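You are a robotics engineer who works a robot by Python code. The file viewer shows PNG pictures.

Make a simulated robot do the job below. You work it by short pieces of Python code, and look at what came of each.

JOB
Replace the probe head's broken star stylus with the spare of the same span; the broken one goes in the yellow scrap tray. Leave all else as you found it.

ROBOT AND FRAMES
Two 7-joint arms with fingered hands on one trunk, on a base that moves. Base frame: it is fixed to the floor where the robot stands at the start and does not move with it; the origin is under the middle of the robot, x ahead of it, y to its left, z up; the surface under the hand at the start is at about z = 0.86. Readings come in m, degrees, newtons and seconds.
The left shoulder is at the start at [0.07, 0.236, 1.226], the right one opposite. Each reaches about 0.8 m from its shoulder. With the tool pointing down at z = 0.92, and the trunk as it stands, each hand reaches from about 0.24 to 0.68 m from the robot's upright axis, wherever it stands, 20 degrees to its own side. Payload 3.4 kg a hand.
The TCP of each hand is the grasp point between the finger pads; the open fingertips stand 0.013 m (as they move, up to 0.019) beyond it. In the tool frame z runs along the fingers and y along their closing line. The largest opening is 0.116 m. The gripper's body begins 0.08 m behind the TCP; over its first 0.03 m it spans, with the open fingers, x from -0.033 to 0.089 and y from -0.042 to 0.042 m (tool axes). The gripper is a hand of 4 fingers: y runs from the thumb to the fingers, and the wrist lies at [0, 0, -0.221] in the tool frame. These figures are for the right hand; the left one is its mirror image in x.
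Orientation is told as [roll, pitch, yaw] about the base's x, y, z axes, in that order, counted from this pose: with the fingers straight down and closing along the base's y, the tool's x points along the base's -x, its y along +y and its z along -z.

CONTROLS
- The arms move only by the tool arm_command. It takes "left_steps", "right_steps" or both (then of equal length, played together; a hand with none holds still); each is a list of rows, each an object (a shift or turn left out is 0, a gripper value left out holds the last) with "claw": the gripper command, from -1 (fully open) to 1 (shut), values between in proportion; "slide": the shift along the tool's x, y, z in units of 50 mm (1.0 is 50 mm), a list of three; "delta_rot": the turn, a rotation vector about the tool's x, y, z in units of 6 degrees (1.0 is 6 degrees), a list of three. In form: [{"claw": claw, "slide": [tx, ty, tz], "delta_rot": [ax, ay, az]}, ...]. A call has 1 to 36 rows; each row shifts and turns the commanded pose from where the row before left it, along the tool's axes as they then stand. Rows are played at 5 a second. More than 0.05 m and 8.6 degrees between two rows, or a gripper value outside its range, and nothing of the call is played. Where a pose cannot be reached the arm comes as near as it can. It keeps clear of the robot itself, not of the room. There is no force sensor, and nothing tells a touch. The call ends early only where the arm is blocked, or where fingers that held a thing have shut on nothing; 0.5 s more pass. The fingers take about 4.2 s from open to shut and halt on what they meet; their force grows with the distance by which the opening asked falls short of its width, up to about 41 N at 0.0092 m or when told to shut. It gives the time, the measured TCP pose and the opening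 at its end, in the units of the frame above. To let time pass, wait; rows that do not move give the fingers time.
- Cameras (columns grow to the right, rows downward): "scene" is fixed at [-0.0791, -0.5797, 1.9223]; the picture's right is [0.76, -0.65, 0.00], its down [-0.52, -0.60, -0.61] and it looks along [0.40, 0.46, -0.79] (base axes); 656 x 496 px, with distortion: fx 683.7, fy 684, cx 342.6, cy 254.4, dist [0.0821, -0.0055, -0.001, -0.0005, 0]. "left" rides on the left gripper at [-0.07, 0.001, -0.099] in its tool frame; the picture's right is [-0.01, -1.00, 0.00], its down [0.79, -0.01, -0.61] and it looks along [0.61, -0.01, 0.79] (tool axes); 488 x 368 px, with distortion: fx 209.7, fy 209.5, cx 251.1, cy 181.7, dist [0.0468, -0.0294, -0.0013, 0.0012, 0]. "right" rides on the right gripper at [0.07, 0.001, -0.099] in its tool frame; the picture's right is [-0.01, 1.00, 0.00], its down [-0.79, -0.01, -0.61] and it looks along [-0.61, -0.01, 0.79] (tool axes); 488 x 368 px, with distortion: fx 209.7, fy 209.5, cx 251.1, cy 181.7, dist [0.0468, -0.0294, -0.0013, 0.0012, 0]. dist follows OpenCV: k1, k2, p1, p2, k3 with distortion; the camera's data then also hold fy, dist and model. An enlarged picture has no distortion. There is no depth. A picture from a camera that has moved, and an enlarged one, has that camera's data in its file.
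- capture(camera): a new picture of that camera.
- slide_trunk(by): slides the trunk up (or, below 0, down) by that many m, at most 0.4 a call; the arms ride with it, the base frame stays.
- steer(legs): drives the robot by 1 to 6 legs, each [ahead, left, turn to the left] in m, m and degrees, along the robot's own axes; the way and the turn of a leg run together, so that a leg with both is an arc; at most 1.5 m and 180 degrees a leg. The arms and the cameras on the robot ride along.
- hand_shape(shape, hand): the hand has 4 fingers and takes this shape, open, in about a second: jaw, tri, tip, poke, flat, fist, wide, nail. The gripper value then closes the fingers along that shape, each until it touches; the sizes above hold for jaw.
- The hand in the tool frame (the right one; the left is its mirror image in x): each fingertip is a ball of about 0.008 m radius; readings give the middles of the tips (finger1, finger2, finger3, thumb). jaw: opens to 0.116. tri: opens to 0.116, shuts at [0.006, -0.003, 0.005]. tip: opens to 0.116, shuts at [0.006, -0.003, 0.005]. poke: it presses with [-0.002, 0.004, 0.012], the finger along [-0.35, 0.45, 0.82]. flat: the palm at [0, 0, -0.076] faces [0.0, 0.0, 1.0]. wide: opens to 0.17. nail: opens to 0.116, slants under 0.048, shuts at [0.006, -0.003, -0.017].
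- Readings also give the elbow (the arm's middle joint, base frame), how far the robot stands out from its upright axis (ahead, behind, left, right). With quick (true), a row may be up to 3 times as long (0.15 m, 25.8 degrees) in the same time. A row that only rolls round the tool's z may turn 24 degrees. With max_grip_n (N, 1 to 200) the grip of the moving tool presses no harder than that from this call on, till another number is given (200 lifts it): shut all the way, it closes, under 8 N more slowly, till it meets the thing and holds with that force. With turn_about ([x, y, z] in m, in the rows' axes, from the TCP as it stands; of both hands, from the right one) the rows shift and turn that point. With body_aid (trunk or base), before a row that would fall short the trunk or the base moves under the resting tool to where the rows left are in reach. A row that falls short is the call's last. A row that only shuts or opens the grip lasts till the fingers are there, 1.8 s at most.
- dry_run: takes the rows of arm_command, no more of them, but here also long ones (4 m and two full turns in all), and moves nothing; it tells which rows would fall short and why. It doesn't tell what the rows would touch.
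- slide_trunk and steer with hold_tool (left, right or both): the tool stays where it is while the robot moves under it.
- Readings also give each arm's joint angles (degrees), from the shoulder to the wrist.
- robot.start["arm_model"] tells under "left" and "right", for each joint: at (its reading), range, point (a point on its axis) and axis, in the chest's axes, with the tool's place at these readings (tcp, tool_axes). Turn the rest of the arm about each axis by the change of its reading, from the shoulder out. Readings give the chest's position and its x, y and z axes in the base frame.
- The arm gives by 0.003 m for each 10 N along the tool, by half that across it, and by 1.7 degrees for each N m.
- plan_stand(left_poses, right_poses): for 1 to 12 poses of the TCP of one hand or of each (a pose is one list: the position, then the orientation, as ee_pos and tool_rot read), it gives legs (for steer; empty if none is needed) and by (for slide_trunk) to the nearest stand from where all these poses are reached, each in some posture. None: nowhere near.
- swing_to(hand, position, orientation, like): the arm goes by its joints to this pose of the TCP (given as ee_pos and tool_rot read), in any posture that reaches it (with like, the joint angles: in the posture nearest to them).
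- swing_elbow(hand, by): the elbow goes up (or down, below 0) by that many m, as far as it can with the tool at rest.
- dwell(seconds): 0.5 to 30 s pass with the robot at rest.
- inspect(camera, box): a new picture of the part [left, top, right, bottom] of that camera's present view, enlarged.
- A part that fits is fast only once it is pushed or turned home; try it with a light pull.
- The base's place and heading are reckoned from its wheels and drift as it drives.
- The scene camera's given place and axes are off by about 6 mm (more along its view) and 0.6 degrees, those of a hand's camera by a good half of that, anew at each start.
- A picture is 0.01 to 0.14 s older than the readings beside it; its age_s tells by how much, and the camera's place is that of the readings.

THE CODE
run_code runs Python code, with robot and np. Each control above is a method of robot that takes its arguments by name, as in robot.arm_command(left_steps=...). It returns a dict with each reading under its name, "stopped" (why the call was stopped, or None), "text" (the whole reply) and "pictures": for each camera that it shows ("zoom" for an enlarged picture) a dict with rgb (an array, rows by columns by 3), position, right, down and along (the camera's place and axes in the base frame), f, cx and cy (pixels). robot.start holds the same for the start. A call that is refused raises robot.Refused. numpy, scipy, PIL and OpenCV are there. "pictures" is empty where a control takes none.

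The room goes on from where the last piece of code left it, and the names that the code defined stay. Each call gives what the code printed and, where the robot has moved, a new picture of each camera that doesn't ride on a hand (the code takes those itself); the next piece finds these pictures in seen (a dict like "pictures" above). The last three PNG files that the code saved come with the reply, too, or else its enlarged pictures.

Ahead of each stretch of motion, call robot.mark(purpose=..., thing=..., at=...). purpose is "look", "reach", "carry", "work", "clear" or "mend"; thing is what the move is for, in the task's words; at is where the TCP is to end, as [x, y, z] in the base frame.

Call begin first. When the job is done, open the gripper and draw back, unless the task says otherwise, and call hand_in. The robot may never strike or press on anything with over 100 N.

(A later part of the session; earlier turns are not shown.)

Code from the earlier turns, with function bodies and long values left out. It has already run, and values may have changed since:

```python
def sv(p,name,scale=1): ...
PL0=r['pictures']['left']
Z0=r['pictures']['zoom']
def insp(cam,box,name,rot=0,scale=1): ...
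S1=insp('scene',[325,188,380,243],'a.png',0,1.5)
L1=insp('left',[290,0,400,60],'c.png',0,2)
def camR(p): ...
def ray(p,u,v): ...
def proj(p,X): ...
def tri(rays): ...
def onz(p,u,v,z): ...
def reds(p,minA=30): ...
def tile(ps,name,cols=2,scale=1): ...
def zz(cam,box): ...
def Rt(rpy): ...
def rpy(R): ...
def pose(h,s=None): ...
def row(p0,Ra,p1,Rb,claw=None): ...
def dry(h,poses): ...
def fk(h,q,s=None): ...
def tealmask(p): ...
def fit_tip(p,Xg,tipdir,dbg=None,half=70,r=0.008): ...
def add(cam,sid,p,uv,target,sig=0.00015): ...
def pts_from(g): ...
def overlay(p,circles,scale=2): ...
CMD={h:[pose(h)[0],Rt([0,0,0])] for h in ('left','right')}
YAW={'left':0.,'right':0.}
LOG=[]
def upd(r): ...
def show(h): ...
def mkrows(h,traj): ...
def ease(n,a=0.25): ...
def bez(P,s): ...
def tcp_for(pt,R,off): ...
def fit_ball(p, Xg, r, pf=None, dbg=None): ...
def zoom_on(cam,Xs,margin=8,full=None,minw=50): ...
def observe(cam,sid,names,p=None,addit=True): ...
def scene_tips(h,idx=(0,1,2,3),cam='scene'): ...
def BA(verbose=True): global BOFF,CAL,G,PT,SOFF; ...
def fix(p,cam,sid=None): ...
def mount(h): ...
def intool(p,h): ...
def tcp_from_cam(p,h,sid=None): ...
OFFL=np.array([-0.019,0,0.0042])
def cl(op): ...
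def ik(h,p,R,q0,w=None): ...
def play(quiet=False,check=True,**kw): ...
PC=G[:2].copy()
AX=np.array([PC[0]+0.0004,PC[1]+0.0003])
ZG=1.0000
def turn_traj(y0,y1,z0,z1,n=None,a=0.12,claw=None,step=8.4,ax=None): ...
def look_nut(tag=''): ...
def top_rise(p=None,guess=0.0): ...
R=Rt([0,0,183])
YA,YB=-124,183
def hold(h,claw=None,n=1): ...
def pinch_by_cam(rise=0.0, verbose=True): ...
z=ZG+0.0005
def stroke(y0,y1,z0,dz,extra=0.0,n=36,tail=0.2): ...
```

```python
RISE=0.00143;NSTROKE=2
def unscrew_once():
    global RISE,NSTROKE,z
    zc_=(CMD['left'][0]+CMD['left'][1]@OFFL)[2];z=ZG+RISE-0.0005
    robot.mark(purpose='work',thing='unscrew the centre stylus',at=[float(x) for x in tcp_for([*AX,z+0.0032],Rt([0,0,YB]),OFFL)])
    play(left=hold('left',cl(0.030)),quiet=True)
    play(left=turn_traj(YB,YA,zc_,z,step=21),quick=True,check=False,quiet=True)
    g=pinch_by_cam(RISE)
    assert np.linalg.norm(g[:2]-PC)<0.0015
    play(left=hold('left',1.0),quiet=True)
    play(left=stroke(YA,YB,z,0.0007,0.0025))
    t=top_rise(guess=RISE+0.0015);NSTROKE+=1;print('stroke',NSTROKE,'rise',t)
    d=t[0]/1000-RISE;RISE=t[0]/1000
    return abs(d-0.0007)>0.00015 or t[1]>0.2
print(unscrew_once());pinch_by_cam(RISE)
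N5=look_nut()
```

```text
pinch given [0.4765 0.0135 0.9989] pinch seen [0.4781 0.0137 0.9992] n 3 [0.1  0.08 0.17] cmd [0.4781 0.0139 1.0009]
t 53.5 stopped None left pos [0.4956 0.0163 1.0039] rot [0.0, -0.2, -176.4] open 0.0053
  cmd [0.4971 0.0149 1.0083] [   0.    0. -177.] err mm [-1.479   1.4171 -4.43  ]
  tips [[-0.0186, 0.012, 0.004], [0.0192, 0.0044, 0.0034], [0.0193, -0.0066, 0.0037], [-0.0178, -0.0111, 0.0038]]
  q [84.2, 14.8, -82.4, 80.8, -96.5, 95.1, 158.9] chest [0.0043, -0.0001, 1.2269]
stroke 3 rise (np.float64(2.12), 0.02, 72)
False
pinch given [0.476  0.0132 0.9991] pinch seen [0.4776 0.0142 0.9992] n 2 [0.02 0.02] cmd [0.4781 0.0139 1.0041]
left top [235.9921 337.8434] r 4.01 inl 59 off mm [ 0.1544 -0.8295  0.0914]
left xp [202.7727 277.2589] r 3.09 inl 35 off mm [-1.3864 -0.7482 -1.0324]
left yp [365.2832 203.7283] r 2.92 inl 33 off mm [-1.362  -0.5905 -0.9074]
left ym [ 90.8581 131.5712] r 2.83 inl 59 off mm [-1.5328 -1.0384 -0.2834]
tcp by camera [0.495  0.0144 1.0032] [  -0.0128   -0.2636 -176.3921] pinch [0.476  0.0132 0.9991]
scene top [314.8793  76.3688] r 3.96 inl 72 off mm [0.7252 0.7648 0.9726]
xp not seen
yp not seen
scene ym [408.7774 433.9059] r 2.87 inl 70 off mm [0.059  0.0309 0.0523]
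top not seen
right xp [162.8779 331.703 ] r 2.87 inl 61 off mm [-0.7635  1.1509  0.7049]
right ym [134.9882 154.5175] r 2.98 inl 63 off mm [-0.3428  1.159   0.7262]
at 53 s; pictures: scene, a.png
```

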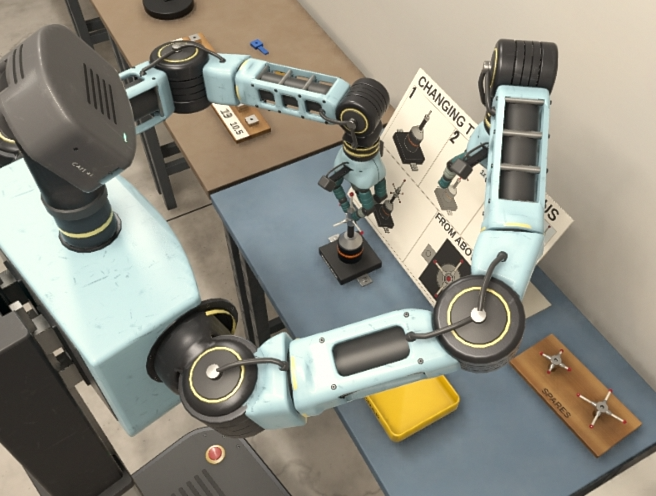

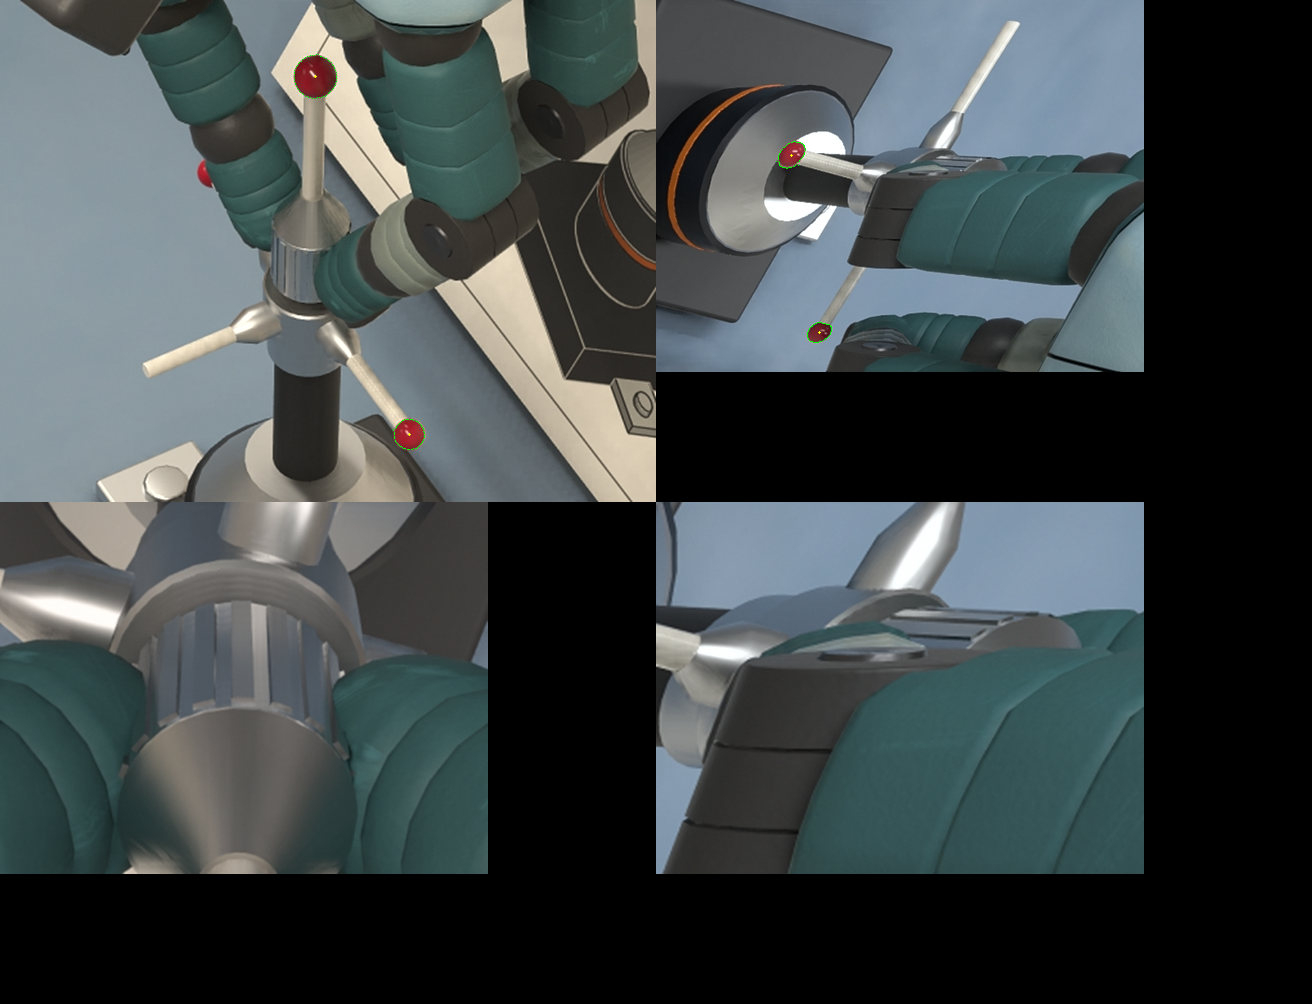

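```python
for h,p,R,s in LOG[2:]:
    a,b,_=fk(h,s[h+'_joint angles'],s);print(s['t'],np.round((np.array(s[h+'_ee_pos'])-p)*1000,1),np.round((a-p)*1000,1),s[h+'_tool_rot'],s[h+'_opening'],s['chest position'])
def anchor_left(rise):
    g=pinch_by_cam(rise);R=CMD['left'][1];CMD['left']=[g-R@OFFL,R];return g
AX=PC.copy()
def unscrew_once():
    global RISE,NSTROKE,z
    z=0.9992+RISE
    robot.mark(purpose='work',thing='unscrew the centre stylus',at=[float(x) for x in tcp_for([*AX,z+0.0032],Rt([0,0,YB]),OFFL)])
    play(left=hold('left',cl(0.030)),quiet=True)
    g=anchor_left(RISE)
    play(left=turn_traj(YB,YA,g[2],z,step=21),quick=True,check=False,quiet=True)
    g=pinch_by_cam(RISE)
    assert np.linalg.norm(g[:2]-PC)<0.0015
    play(left=hold('left',1.0),quiet=True)
    g=anchor_left(RISE)
    play(left=stroke(YA,YB,g[2],0.0007,0.0025))
    t=top_rise(guess=RISE+0.0015);NSTROKE+=1;print('stroke',NSTROKE,'rise',t)
    d=t[0]/1000-RISE;RISE=t[0]/1000
    return abs(d-0.0007)>0.00015 or t[1]>0.2
print(unscrew_once());pinch_by_cam(RISE)
N5=look_nut()
```

```text
9.7 [-0.5 -0.  -0.4] [-4.5 -1.5  1.5] [-0.2, -0.3, -132.0] 0.0273 [0.0041, -0.0015, 1.226]
12.6 [-0.7 -0.2 -1.9] [-4.7 -1.6  0.6] [-0.2, -0.2, -132.0] 0.0099 [0.0044, -0.0016, 1.226]
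16.0 [-0.2 -0.5  0.1] [-4.3 -1.3  0.6] [-0.1, 0.1, -31.9] 0.0098 [0.0047, -0.0021, 1.2255]
21.9 [-1.6 -1.4 -0.5] [-3.6 -1.  -0.1] [0.2, 0.3, -176.6] 0.0097 [0.0047, -0.0012, 1.2253]
22.3 [-1.  -1.7 -5.4] [-3.8 -0.9 -2.5] [0.1, 0.3, -176.7] 0.0097 [0.0048, -0.0012, 1.2252]
23.7 [-1.4 -0.9 -1.1] [-3.2 -0.3  1.5] [0.2, 0.2, -176.7] 0.0307 [0.0046, -0.0013, 1.2253]
27.5 [-2.1 -2.   0.9] [-3.3 -1.3  1.3] [0.0, -0.1, -124.1] 0.0305 [0.0046, -0.0012, 1.2253]
29.7 [-0.7 -0.8 -1.6] [-3.2 -1.1  0.6] [0.0, -0.1, -124.0] 0.01 [0.005, -0.0013, 1.2253]
37.5 [-0.6 -0.4 -3.1] [-4.6 -0.6 -1. ] [0.2, 0.2, -176.7] 0.0093 [0.0035, -0.0011, 1.2261]
38.9 [-0.8  0.  -0.5] [-4.   0.2  1.1] [0.1, -0.1, -176.8] 0.0306 [0.0042, -0.0005, 1.2268]
43.4 [-0.4 -1.5 -2.1] [-3.6  0.4  0.3] [0.0, -0.1, -123.8] 0.0308 [0.0043, -0.0004, 1.2268]
45.7 [-1.8  0.3 -2.4] [-4.5  0.2 -0.8] [0.0, -0.1, -123.8] 0.0053 [0.004, -0.0003, 1.2268]
53.5 [-1.5  1.4 -4.4] [-3.8  0.6 -2.9] [0.0, -0.2, -176.4] 0.0053 [0.0043, -0.0001, 1.2269]
pinch given [0.4777 0.0136 1.0023] pinch seen [0.4783 0.014  1.0017] n 2 [0.04 0.04] cmd [0.4781 0.0139 1.0041]
pinch given [0.4774 0.013  1.0015] pinch seen [0.4776 0.0134 1.0016] n 3 [0.06 0.13 0.16] cmd [0.4777 0.0136 1.0013]
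pinch given [0.4769 0.0136 1.0012] pinch seen [0.4774 0.0135 1.0006] n 3 [0.04 0.17 0.14] cmd [0.4777 0.0136 1.0013]
t 68.6 stopped None left pos [0.4963 0.0147 1.0051] rot [-0.1, 0.0, -176.4] open 0.0052
  cmd [0.4967 0.0146 1.008 ] [   0.    0. -177.] err mm [-0.379   0.1171 -2.9009]
  tips [[-0.0188, 0.0109, 0.0038], [0.0187, 0.0046, 0.0047], [0.0189, -0.0061, 0.0034], [-0.0189, -0.012, 0.0041]]
  q [84.1, 14.8, -82.1, 81.1, -96.9, 95.4, 159.2] chest [0.0042, -0.0001, 1.2281]
stroke 4 rise (np.float64(2.84), 0.04, 71)
False
pinch given [0.4767 0.0121 1.0026] pinch seen [0.478  0.0135 1.0024] n 3 [0.04 0.13 0.16] cmd [0.4777 0.0136 1.0038]
left top [240.2554 326.8064] r 4.05 inl 67 off mm [ 0.8863 -1.2911  0.731 ]
left xp [205.1337 270.8622] r 3.13 inl 37 off mm [-0.7487 -1.3001 -0.5269]
left yp [367.216  195.4081] r 2.32 inl 45 off mm [-1.4057 -0.5483 -0.8932]
left ym [ 95.9678 125.9921] r 2.82 inl 59 off mm [-1.0783 -1.6084  0.0391]
tcp by camera [0.4957 0.0133 1.0068] [  -0.0479    0.0261 -176.3633] pinch [0.4767 0.0121 1.0026]
scene top [315.0714  73.7051] r 3.96 inl 71 off mm [0.9885 1.0147 1.308 ]
xp not seen
scene yp [212.297  171.8406] r 3.0 inl 28 off mm [0.0232 0.0617 0.0551]
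scene ym [408.7772 433.9093] r 2.87 inl 70 off mm [0.0587 0.0306 0.0519]
top not seen
right xp [165.0136 330.6527] r 2.87 inl 63 off mm [-0.7716  1.1203  0.6844]
right ym [137.281  153.1539] r 3.0 inl 63 off mm [-0.3372  1.1267  0.7087]
at 69 s; pictures: scene, a.png
```

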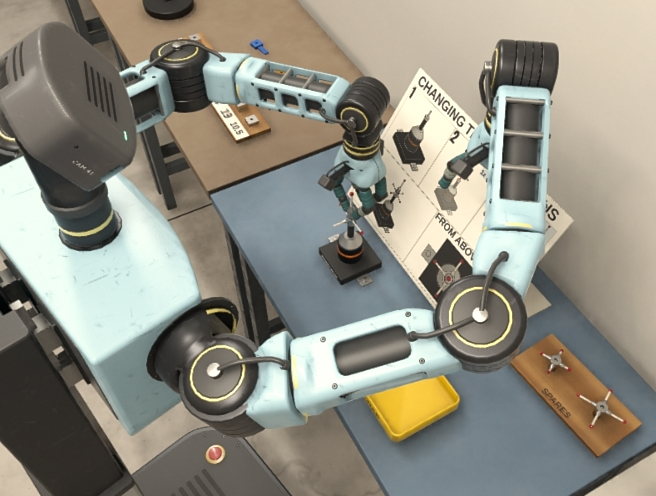

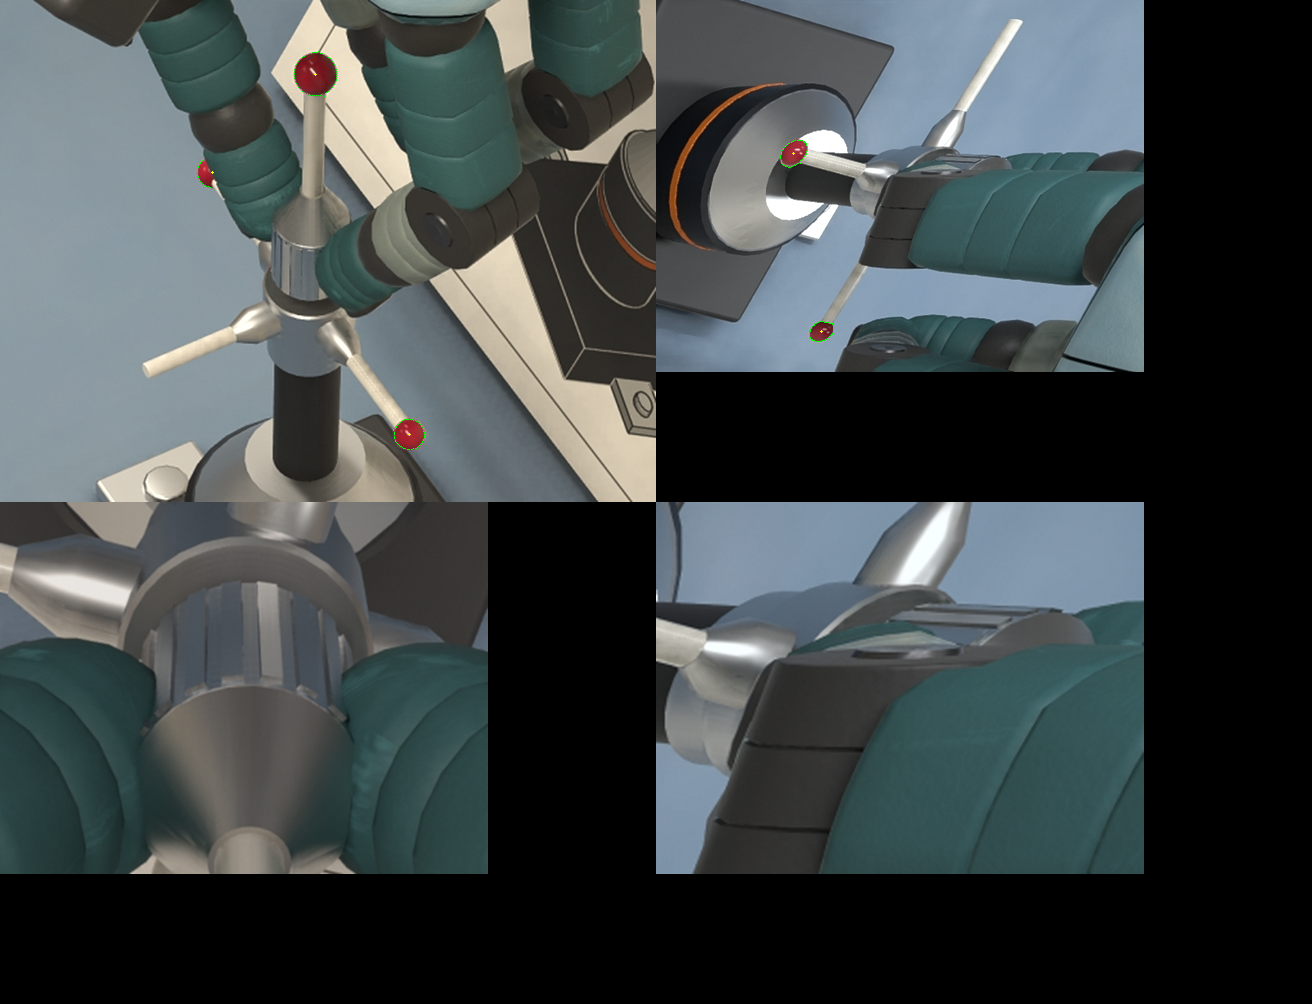

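```python
print(unscrew_once());pinch_by_cam(RISE)
def quick_look():
    a=zz('scene',[322,176,384,240]);c=zz('left',[217,110,287,225]);tile([a,c],'a.png')
quick_look()
```

```text
pinch given [0.4761 0.0128 1.0033] pinch seen [0.4777 0.0139 1.0058] n 3 [0.19 0.24 0.05] cmd [0.4777 0.0136 1.0038]
pinch given [0.4763 0.0126 1.    ] pinch seen [0.477  0.0134 0.9998] n 3 [0.07 0.12 0.2 ] cmd [0.4777 0.0136 1.002 ]
pinch given [0.4765 0.0128 0.9997] pinch seen [0.4772 0.0137 0.9995] n 3 [0.01 0.16 0.17] cmd [0.4777 0.0136 1.002 ]
t 84.0 stopped None left pos [0.496  0.0142 1.0081] rot [0.1, -0.3, -176.6] open 0.0071
  cmd [0.4967 0.0146 1.0069] [   0.    0. -177.] err mm [-0.679  -0.3829  1.1823]
  tips [[-0.0188, 0.0114, 0.0042], [0.0189, 0.0039, 0.0043], [0.0195, -0.0065, 0.0037], [-0.0182, -0.0116, 0.0032]]
  q [84.6, 14.8, -82.2, 80.6, -96.1, 95.4, 158.5] chest [0.0037, -0.0008, 1.2261]
stroke 5 rise (np.float64(7.59), 0.73, 71)
True
pinch given [0.4775 0.0133 1.0033] pinch seen [0.4783 0.0144 1.0027] n 3 [0.15 0.16 0.12] cmd [0.4777 0.0136 1.0027]
at 84 s; pictures: scene, a.png
```

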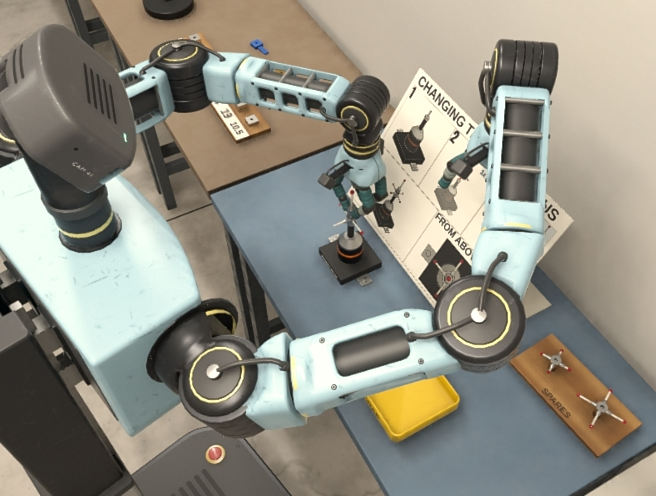

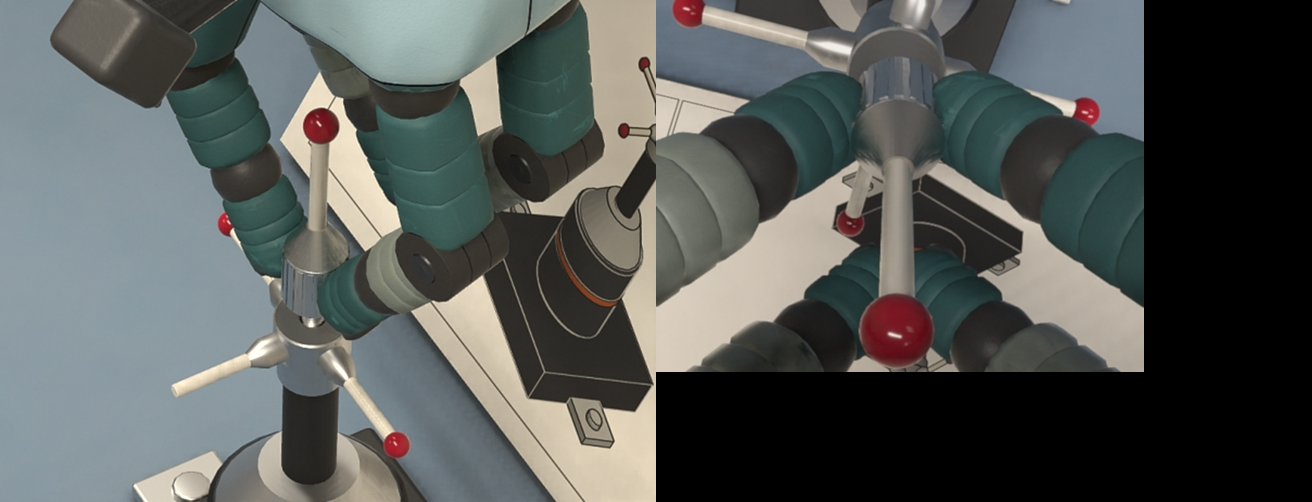

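```python
OFFR=np.array([0.0194,0,0.0042]);YR=33
RL_=Rt([0,0,YB]);gl0=CMD['left'][0]+RL_@OFFL;PARK=np.array([0.41,0.205,1.045])
RR_=Rt([0,0,YR]);ZS=G[2]
robot.mark(purpose='reach',thing='broken star stylus (the left hand holds the centre stylus aside)',at=[float(x) for x in tcp_for([*PC,ZS+0.0005],RR_,OFFR)])
r=robot.hand_shape(shape='tri',hand='right');upd(r)
CMD['right'][0]=np.array([0.5267,-0.2190,1.1893])
N=20
sl=list(ease(14,0.35))+[1.0]*(N-14)
tl=[(tcp_for(bez([gl0,gl0+[0,0,0.03],gl0+[0,0,0.05],PARK],s),RL_,OFFL),RL_,None) for s in sl]
gr0=CMD['right'][0]+CMD['right'][1]@OFFR
trr=[]
for i,s in enumerate(ease(N,0.35)):
    R=Rt([0,0,YR*s]);trr.append((tcp_for(bez([gr0,[0.485,-0.03,1.15],[*PC,1.08],[*PC,1.022]],s),R,OFFR),R,-1+(cl(0.024)+1)*min(1,(i+1)/18)))
for a,b in zip(tl,trr): print(a[0],b[0],round(np.linalg.norm((a[0]-b[0])[:2]),3))
r=play(left=tl,right=trr)
Pl=robot.capture(camera='left')['pictures']['left'];Pr=robot.capture(camera='right')['pictures']['right']
tile([Pl,Pr],'a.png',2,1.5)
```

```text
[0.4967 0.0146 1.0079] [ 0.5263 -0.2158  1.1887] 0.232
[0.4967 0.0146 1.0109] [ 0.5252 -0.2065  1.1869] 0.223
[0.4966 0.0148 1.0157] [ 0.5235 -0.1915  1.1838] 0.208
[0.4963 0.0157 1.022 ] [ 0.5211 -0.1715  1.1793] 0.189
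[0.4952 0.0188 1.0294] [ 0.5183 -0.1475  1.173 ] 0.168
[0.4927 0.0259 1.0364] [ 0.515  -0.1209  1.1647] 0.149
[0.4882 0.0385 1.0422] [ 0.5116 -0.093   1.1543] 0.134
[0.4813 0.058  1.0466] [ 0.5082 -0.0669  1.1422] 0.128
[0.4714 0.0859 1.0495] [ 0.5053 -0.0448  1.1296] 0.135
[0.4593 0.1204 1.0508] [ 0.5027 -0.0263  1.1163] 0.153
[0.4475 0.1537 1.0507] [ 0.5005 -0.0112  1.1027] 0.173
[0.4377 0.1814 1.0501] [0.4987 0.0008 1.0888] 0.191
[0.4312 0.1996 1.0494] [0.4971 0.01   1.0747] 0.201
[0.429  0.206  1.0492] [0.496  0.0163 1.0617] 0.201
[0.429  0.206  1.0492] [0.4952 0.0201 1.0507] 0.197
[0.429  0.206  1.0492] [0.4947 0.0222 1.0417] 0.195
[0.429  0.206  1.0492] [0.4943 0.0234 1.0349] 0.194
[0.429  0.206  1.0492] [0.4941 0.0239 1.03  ] 0.193
[0.429  0.206  1.0492] [0.494  0.0241 1.0272] 0.193
[0.429  0.206  1.0492] [0.494  0.0242 1.0262] 0.193
t 90.1 stopped None left pos [0.4256 0.2049 1.0504] rot [0.0, -0.2, -176.3] open 0.0075
  cmd [0.429  0.206  1.0492] [   0.    0. -177.] err mm [-3.374  -1.0944  1.2   ]
  tips [[-0.0189, 0.0113, 0.0032], [0.0185, 0.0034, 0.0031], [0.0188, -0.0066, 0.0027], [-0.0185, -0.0113, 0.0035]]
  q [83.6, 55.6, -74.4, 115.3, -88.7, 100.8, 153.0] chest [0.0029, 0.0017, 1.2266]
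t 90.1 stopped None right pos [0.4919 0.0255 1.0268] rot [-0.2, 0.2, 32.8] open 0.0226
  cmd [0.494  0.0242 1.0262] [ 0.  0. 33.] err mm [-2.0753  1.3455  0.6   ]
  tips [[0.0189, 0.0201, 0.0043], [-0.0188, 0.0199, 0.0042], [-0.0183, -0.0205, 0.0053], [0.019, -0.0202, 0.0052]]
  q [95.8, 7.4, -93.4, 74.8, -84.0, 89.1, 124.3] chest [0.0029, 0.0017, 1.2266]
at 90 s; pictures: scene, a.png
```

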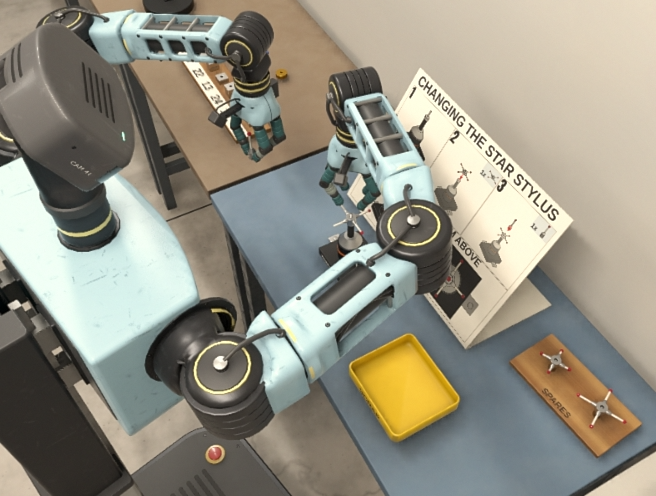

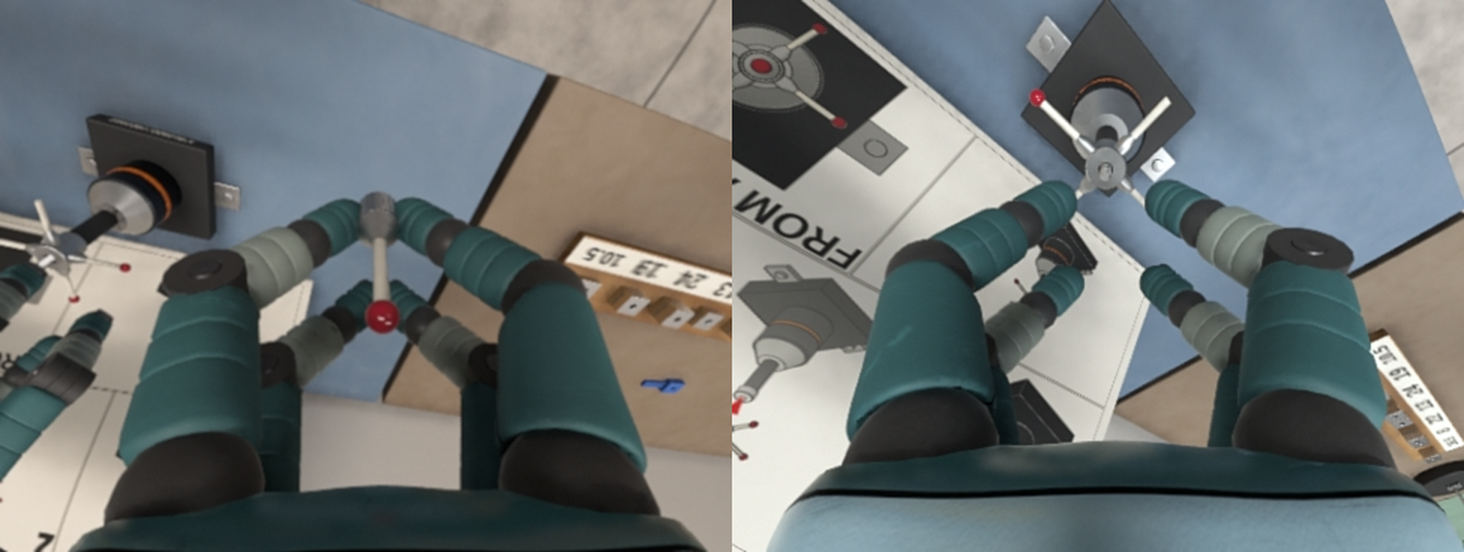

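```python
Sa=zz('scene',[326,192,376,232]);_,ia=observe('scene',None,['xp','yp','ym'],Sa,False)
La=zz('left',[0,120,100,210]);_,ib=observe('left','',['xp','yp'],La,False)
Ra=zz('right',[185,45,315,145]);_,ic=observe('right','',['ym'],Ra,False)
Rb=zz('right',[224,88,274,132])
tile([ia,ib,ic,Rb],'a.png',2)
t,R=tcp_from_cam(Ra,'right');print('tcp by camera',t,rpy(R),'pinch',t+R@OFFR)
zc=G[2]
cs=[([*PC,zc+0.006],0.009),([*PC,zc+0.006],0.00275,(255,0,0)),([*PC,zc+0.012],0.002,(0,0,255)),([*PC,zc-0.006],0.009)]
tile([overlay(fix(Sa,'scene'),cs)[200:944,200:1176],overlay(fix(Rb,'right'),cs)],'b.png')
insp('scene',[400,130,580,350],'c.png',0,1.8)
```

```text
scene xp [556.396  233.8077] r 2.95 inl 57 off mm [0.0574 0.0619 0.0744]
yp not seen
ym not seen
left xp [249.2691 325.0955] r 2.9 inl 52 off mm [-0.9101 -1.0296  0.3483]
left yp [387.7686 240.4108] r 2.89 inl 72 off mm [-0.8465 -1.1842  0.4202]
right ym [70.7399 75.74  ] r 3.0 inl 60 off mm [-0.6019 -1.1548 -0.0354]
tcp by camera [0.492  0.0248 1.026 ] [-0.223   0.1961 32.6873] pinch [0.4756 0.0143 1.0218]
at 90 s; pictures: a.png, b.png, c.png
```

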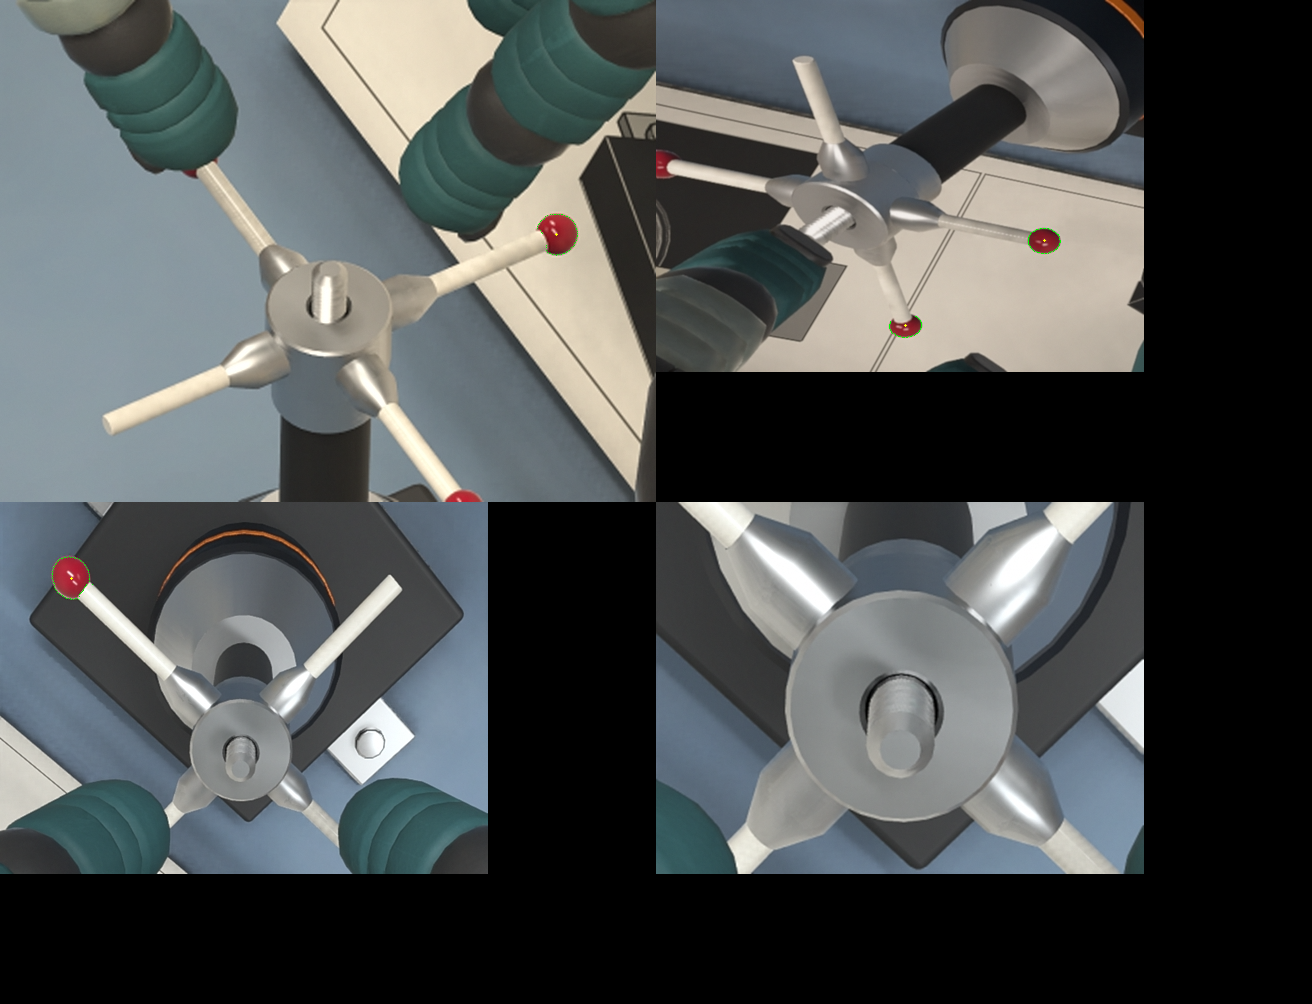

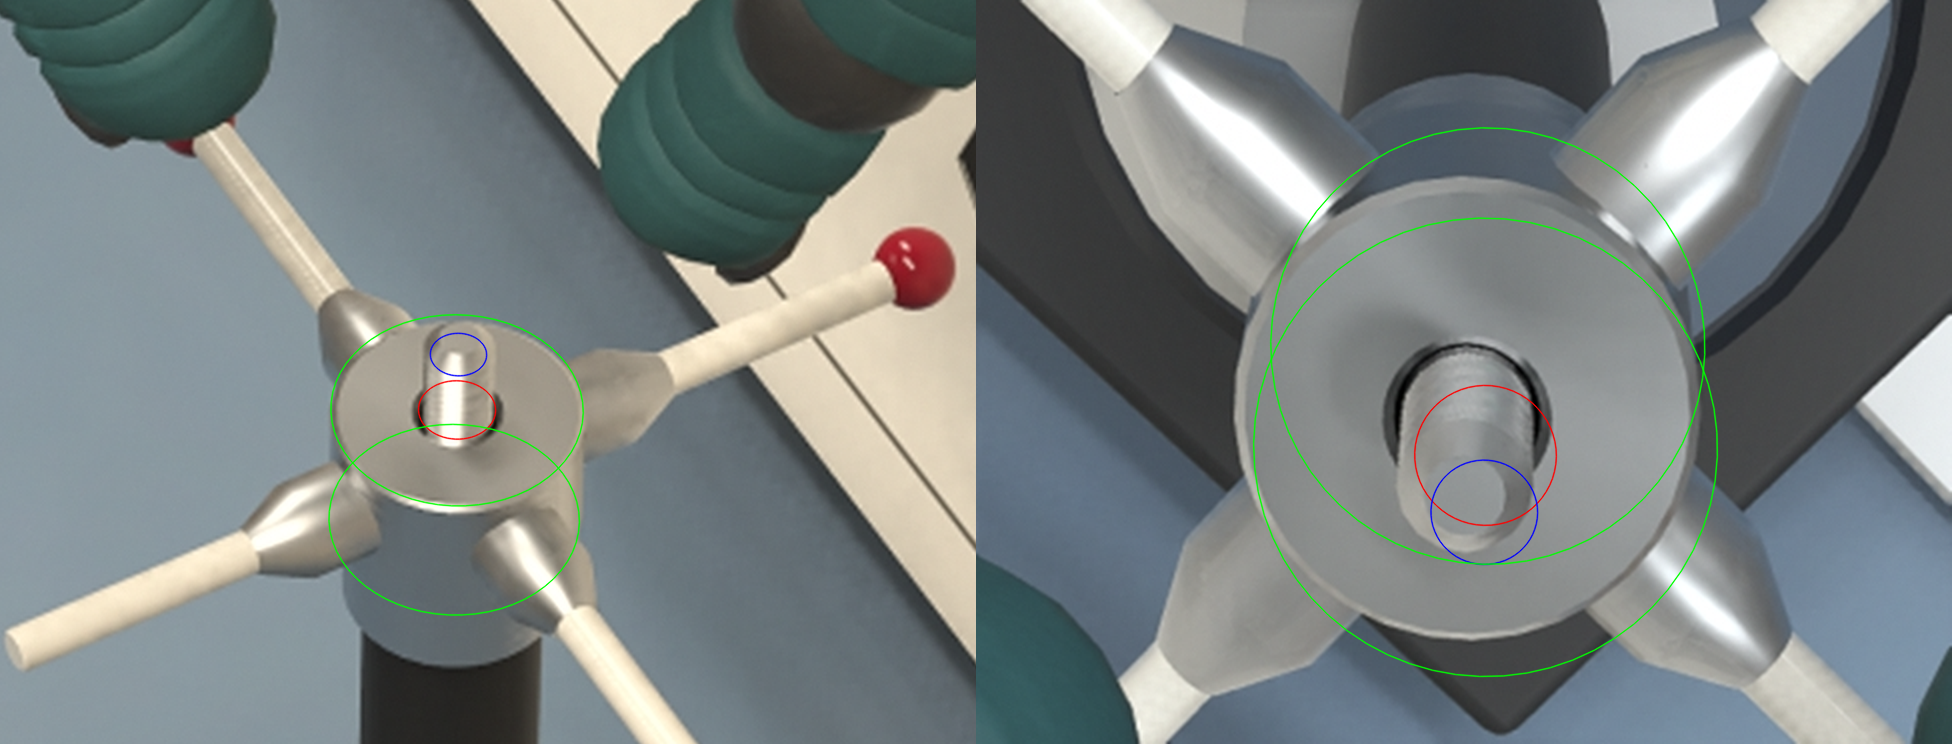

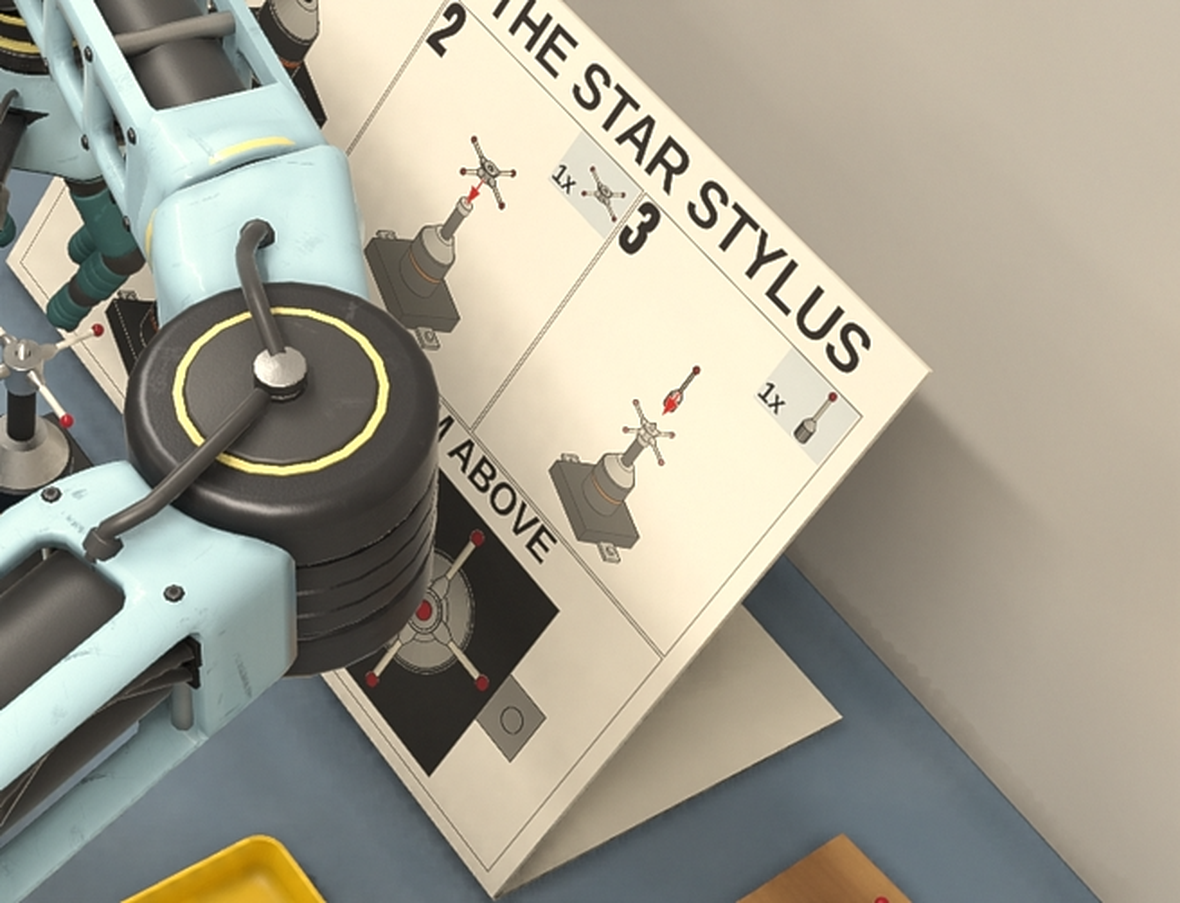

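```python
Rfull0=Pr;RREF_a=zz('right',[180,0,330,150])
g=np.array([0.4764,0.0157,1.0218]);Rm=Rt([-0.2,0.2,32.75]);CMD['right']=[g-Rm@OFFR,Rm]
tgt=np.array([*PC,ZS+0.0006])
trr=[(tcp_for(bez([g,[*PC,1.012],[*PC,1.0],tgt],s),RR_,OFFR),RR_,None) for s in ease(7,0.4)]
r=play(right=trr)
def star_cam(h,names,box,pts=None):
    pts=pts or PT
    p=zz(h,box);pf=fix(p,h);rays=[];im=p['rgb'].copy()
    for n in names:
        b=fit_ball(p,pts[n],0.003,pf,im)
        if b is None or b[2]<32: continue
        rays.append((pts[n],ray(pf,*b[0])[1]))
    t,R=tcp_from_cam(p,h);print('given',t+R@OFFR,rpy(R))
    if len(rays)<2: return None,p,im
    o,e=tri(rays);t2=t+o-pf['position'];print('seen',t2+R@OFFR,len(rays),np.round(np.array(e)*1000,2))
    return t2+R@OFFR,p,im
g,Rc,im=star_cam('right',['xp','yp','ym'],[170,60,330,190])
Sb=zz('scene',[322,190,380,238]);Lb=zz('left',[0,120,100,210]);Rd=zz('right',[214,112,284,168])
tile([Sb,Lb,im,Rd],'a.png',2)
```

```text
t 92.1 stopped None right pos [0.493  0.023  0.9891] rot [0.3, -0.2, 33.4] open 0.0226
  cmd [0.494  0.0242 0.9872] [ 0.  0. 33.] err mm [-0.9753 -1.1545  1.8533]
  tips [[0.0189, 0.0201, 0.0043], [-0.0188, 0.0199, 0.0042], [-0.0183, -0.0205, 0.0053], [0.019, -0.0202, 0.0052]]
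  q [92.2, 8.1, -95.6, 75.2, -86.5, 85.1, 123.6] chest [0.0029, 0.0018, 1.2266]
given [0.4755 0.0122 0.9843] [ 0.4134 -0.1048 33.3241]
seen [0.4775 0.0134 0.9835] 3 [0.1  0.1  0.09]
at 92 s; pictures: scene, a.png
```

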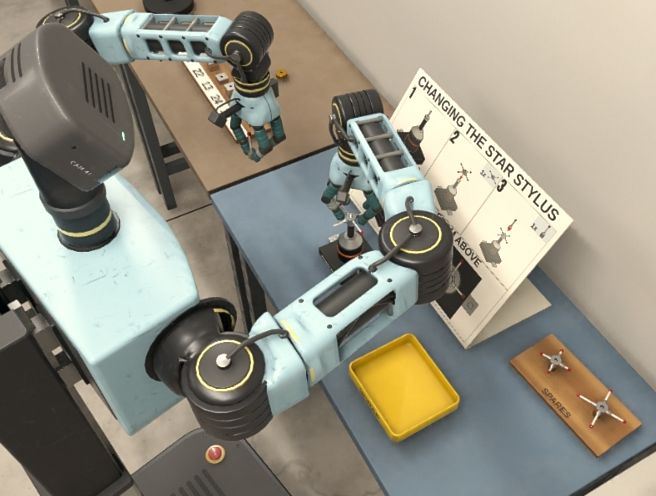

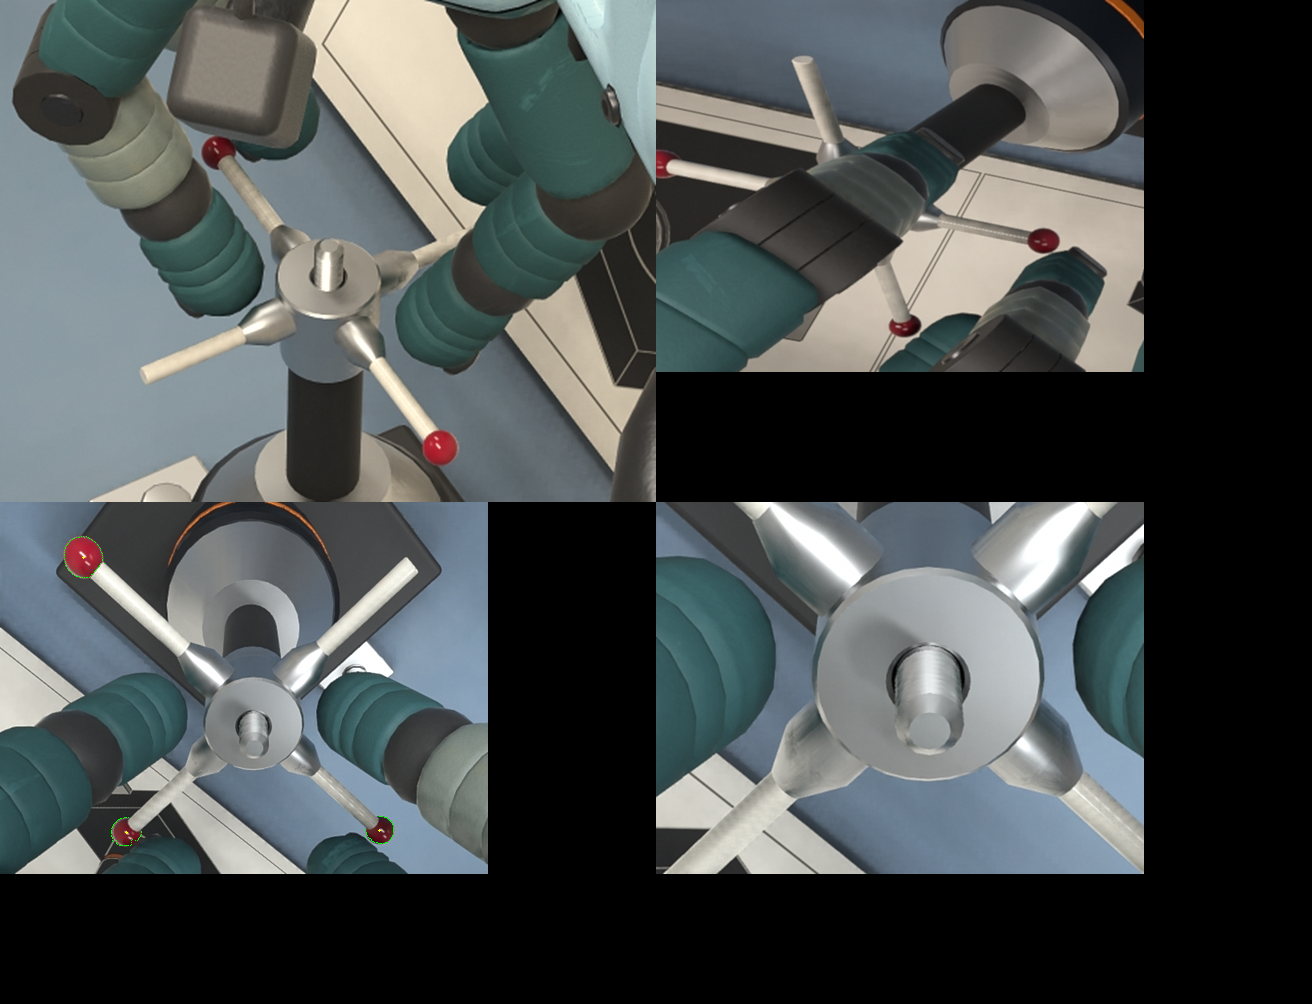

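```python
RREF_b=zz('right',[170,0,330,150]);Rfull1=robot.capture(camera='right')['pictures']['right'];GREF=g.copy()
LREF=zz('left',[0,60,170,210])
r=play(right=hold('right',1.0),max_grip_n=12)
g,Rc2,im=star_cam('right',['xp','yp','ym'],[170,60,330,190])
Sb=zz('scene',[322,190,380,238]);observe('scene',None,['yp','ym'],Sb,False);Lb=zz('left',[0,120,100,210]);observe('left',None,['xp','yp'],Lb,False);Rd=zz('right',[214,112,284,168])
tile([Sb,Lb,im,Rd],'a.png',2)
T=zz('scene',[340,325,470,450]);sv(T,'b.png')
```

```text
t 93.8 stopped None right pos [0.4931 0.023  0.9891] rot [0.3, -0.2, 33.4] open 0.0097
  cmd [0.494  0.0242 0.9872] [ 0.  0. 33.] err mm [-0.8753 -1.1545  1.8533]
  tips [[0.0191, 0.0159, 0.0042], [-0.0184, 0.0044, 0.0033], [-0.019, -0.0055, 0.0039], [0.019, -0.0139, 0.0042]]
  q [92.2, 8.1, -95.6, 75.2, -86.5, 85.1, 123.6] chest [0.003, 0.0018, 1.2266]
given [0.4756 0.0123 0.9843] [ 0.4277 -0.1145 33.3246]
seen [0.4779 0.0129 0.9831] 3 [0.09 0.33 0.24]
scene yp [216.5083 146.5231] r 2.38 inl 17 off mm [0.209  0.8138 0.6702]
scene ym [435.9034 441.2333] r 2.89 inl 70 off mm [0.0608 1.0544 0.6584]
left xp [247.4185 325.4472] r 2.88 inl 51 off mm [-0.8244 -1.1527  0.583 ]
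left yp [387.7627 239.363 ] r 2.9 inl 71 off mm [-0.8966 -1.0659  0.2722]
at 94 s; pictures: scene, a.png, b.png
```

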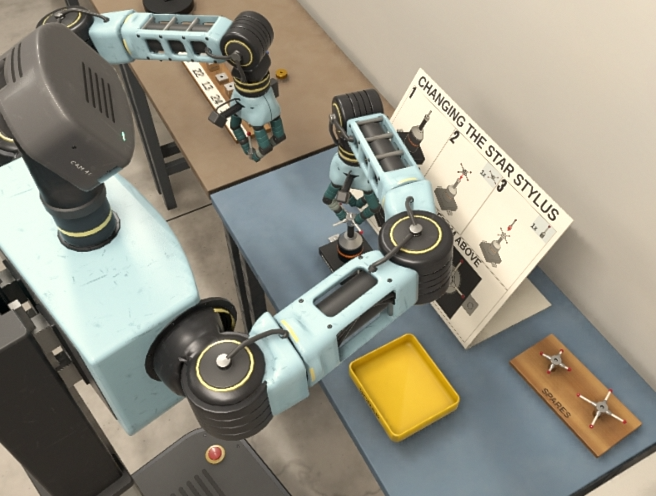

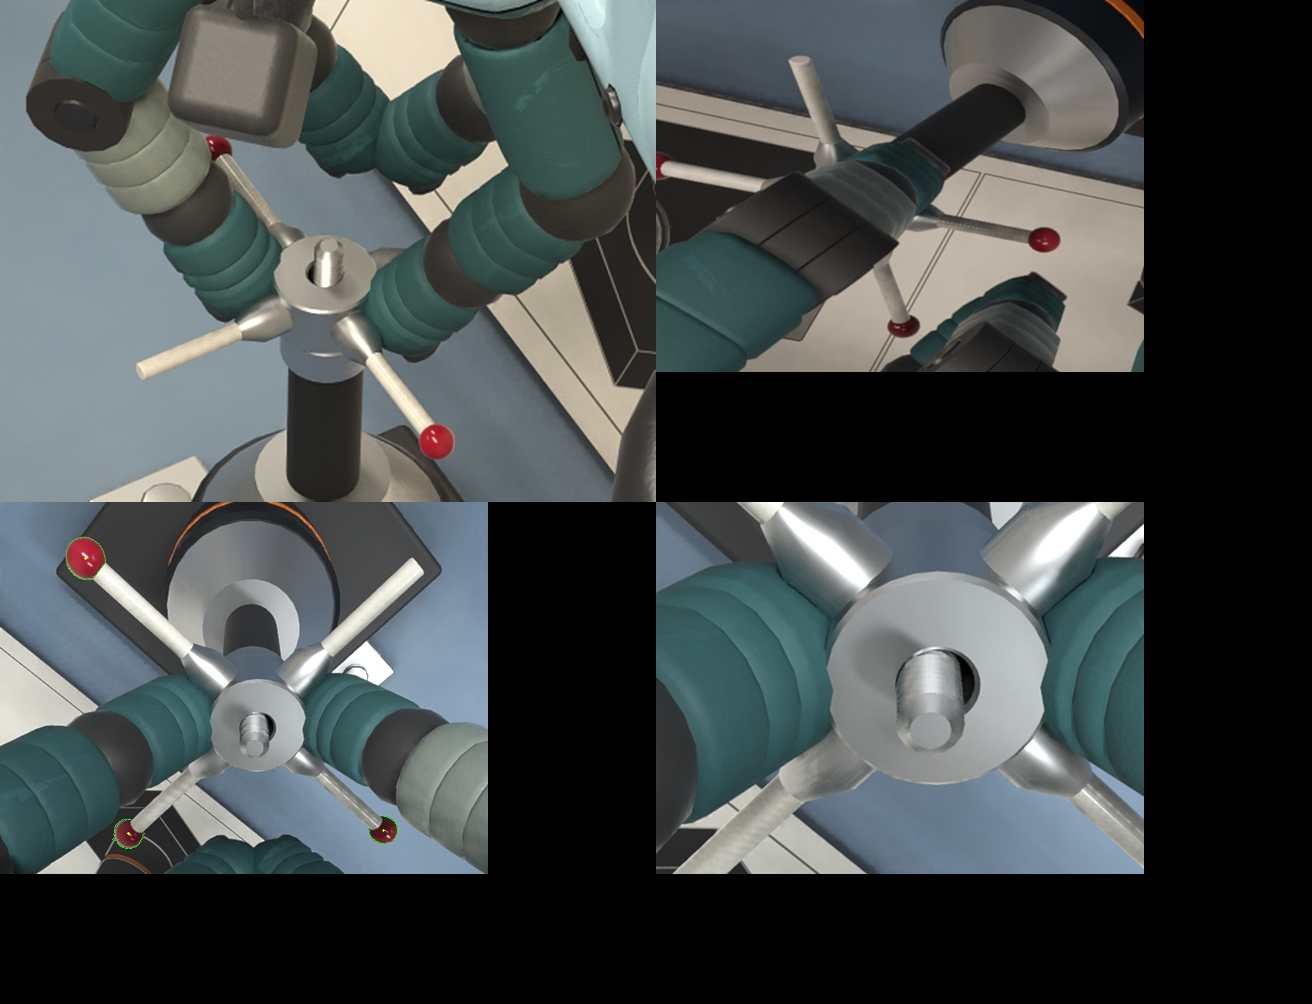

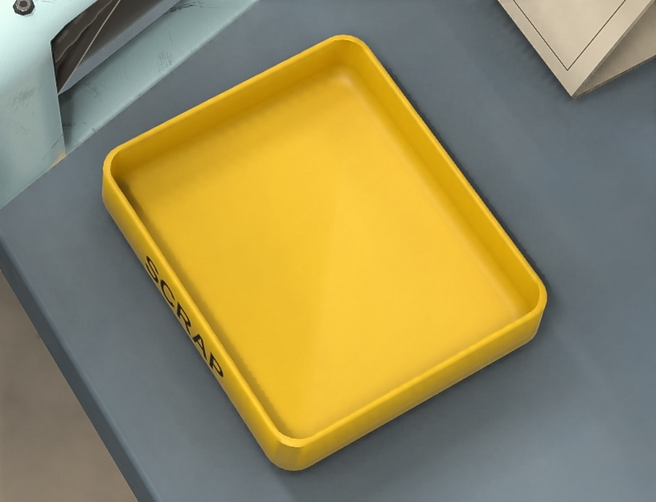

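```python
Tf=fix(T,'scene');Lf=fix(PL0,'left','left0')
print(tri([ray(Tf,108,160),ray(Lf,399.5,111)]),tri([ray(Tf,346,37),ray(Lf,443.5,40)]),tri([ray(Tf,293,443),ray(Lf,464,126.5)]))
c=[onz(Tf,u,v,0.885) for u,v in ((108,160),(346,37),(544,303),(293,443))];print(np.array(c),np.mean(c,0))
# tab corners
Z0f=fix(Z0,'scene');L1f=fix(L1,'left','left0')
print(tri([ray(Z0f,357,444),ray(L1f,309,168)]))
print('plate',tri([ray(Z0f,269,421),ray(L1f,227,254)]),tri([ray(Z0f,178,286),ray(L1f,11,196)]))
tile([RREF_a,RREF_b,LREF,Rfull1],'a.png',2,1.5)
```

```text
(array([ 0.3176, -0.1651,  0.8807]), [0.0011531403039023854, 0.0011531403039025756]) (array([ 0.4366, -0.1884,  0.8797]), [0.0005464652750647703, 0.0005464652750647753]) (array([ 0.2877, -0.3082,  0.8864]), [0.0005236786417821418, 0.0005236786417821366])
[[ 0.317  -0.1674  0.885 ]
 [ 0.4345 -0.1905  0.885 ]
 [ 0.4068 -0.3323  0.885 ]
 [ 0.2886 -0.3081  0.885 ]] [ 0.3618 -0.2496  0.885 ]
(array([ 0.4528, -0.049 ,  0.8612]), [0.0003826927044207999, 0.00038269270442092287])
plate (array([ 0.4256, -0.0203,  0.8738]), [0.0007401645723492491, 0.000740164572349326]) (array([0.4438, 0.0652, 0.8739]), [0.00012793189873979625, 0.00012793189873990017])
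at 94 s; pictures: a.png
```

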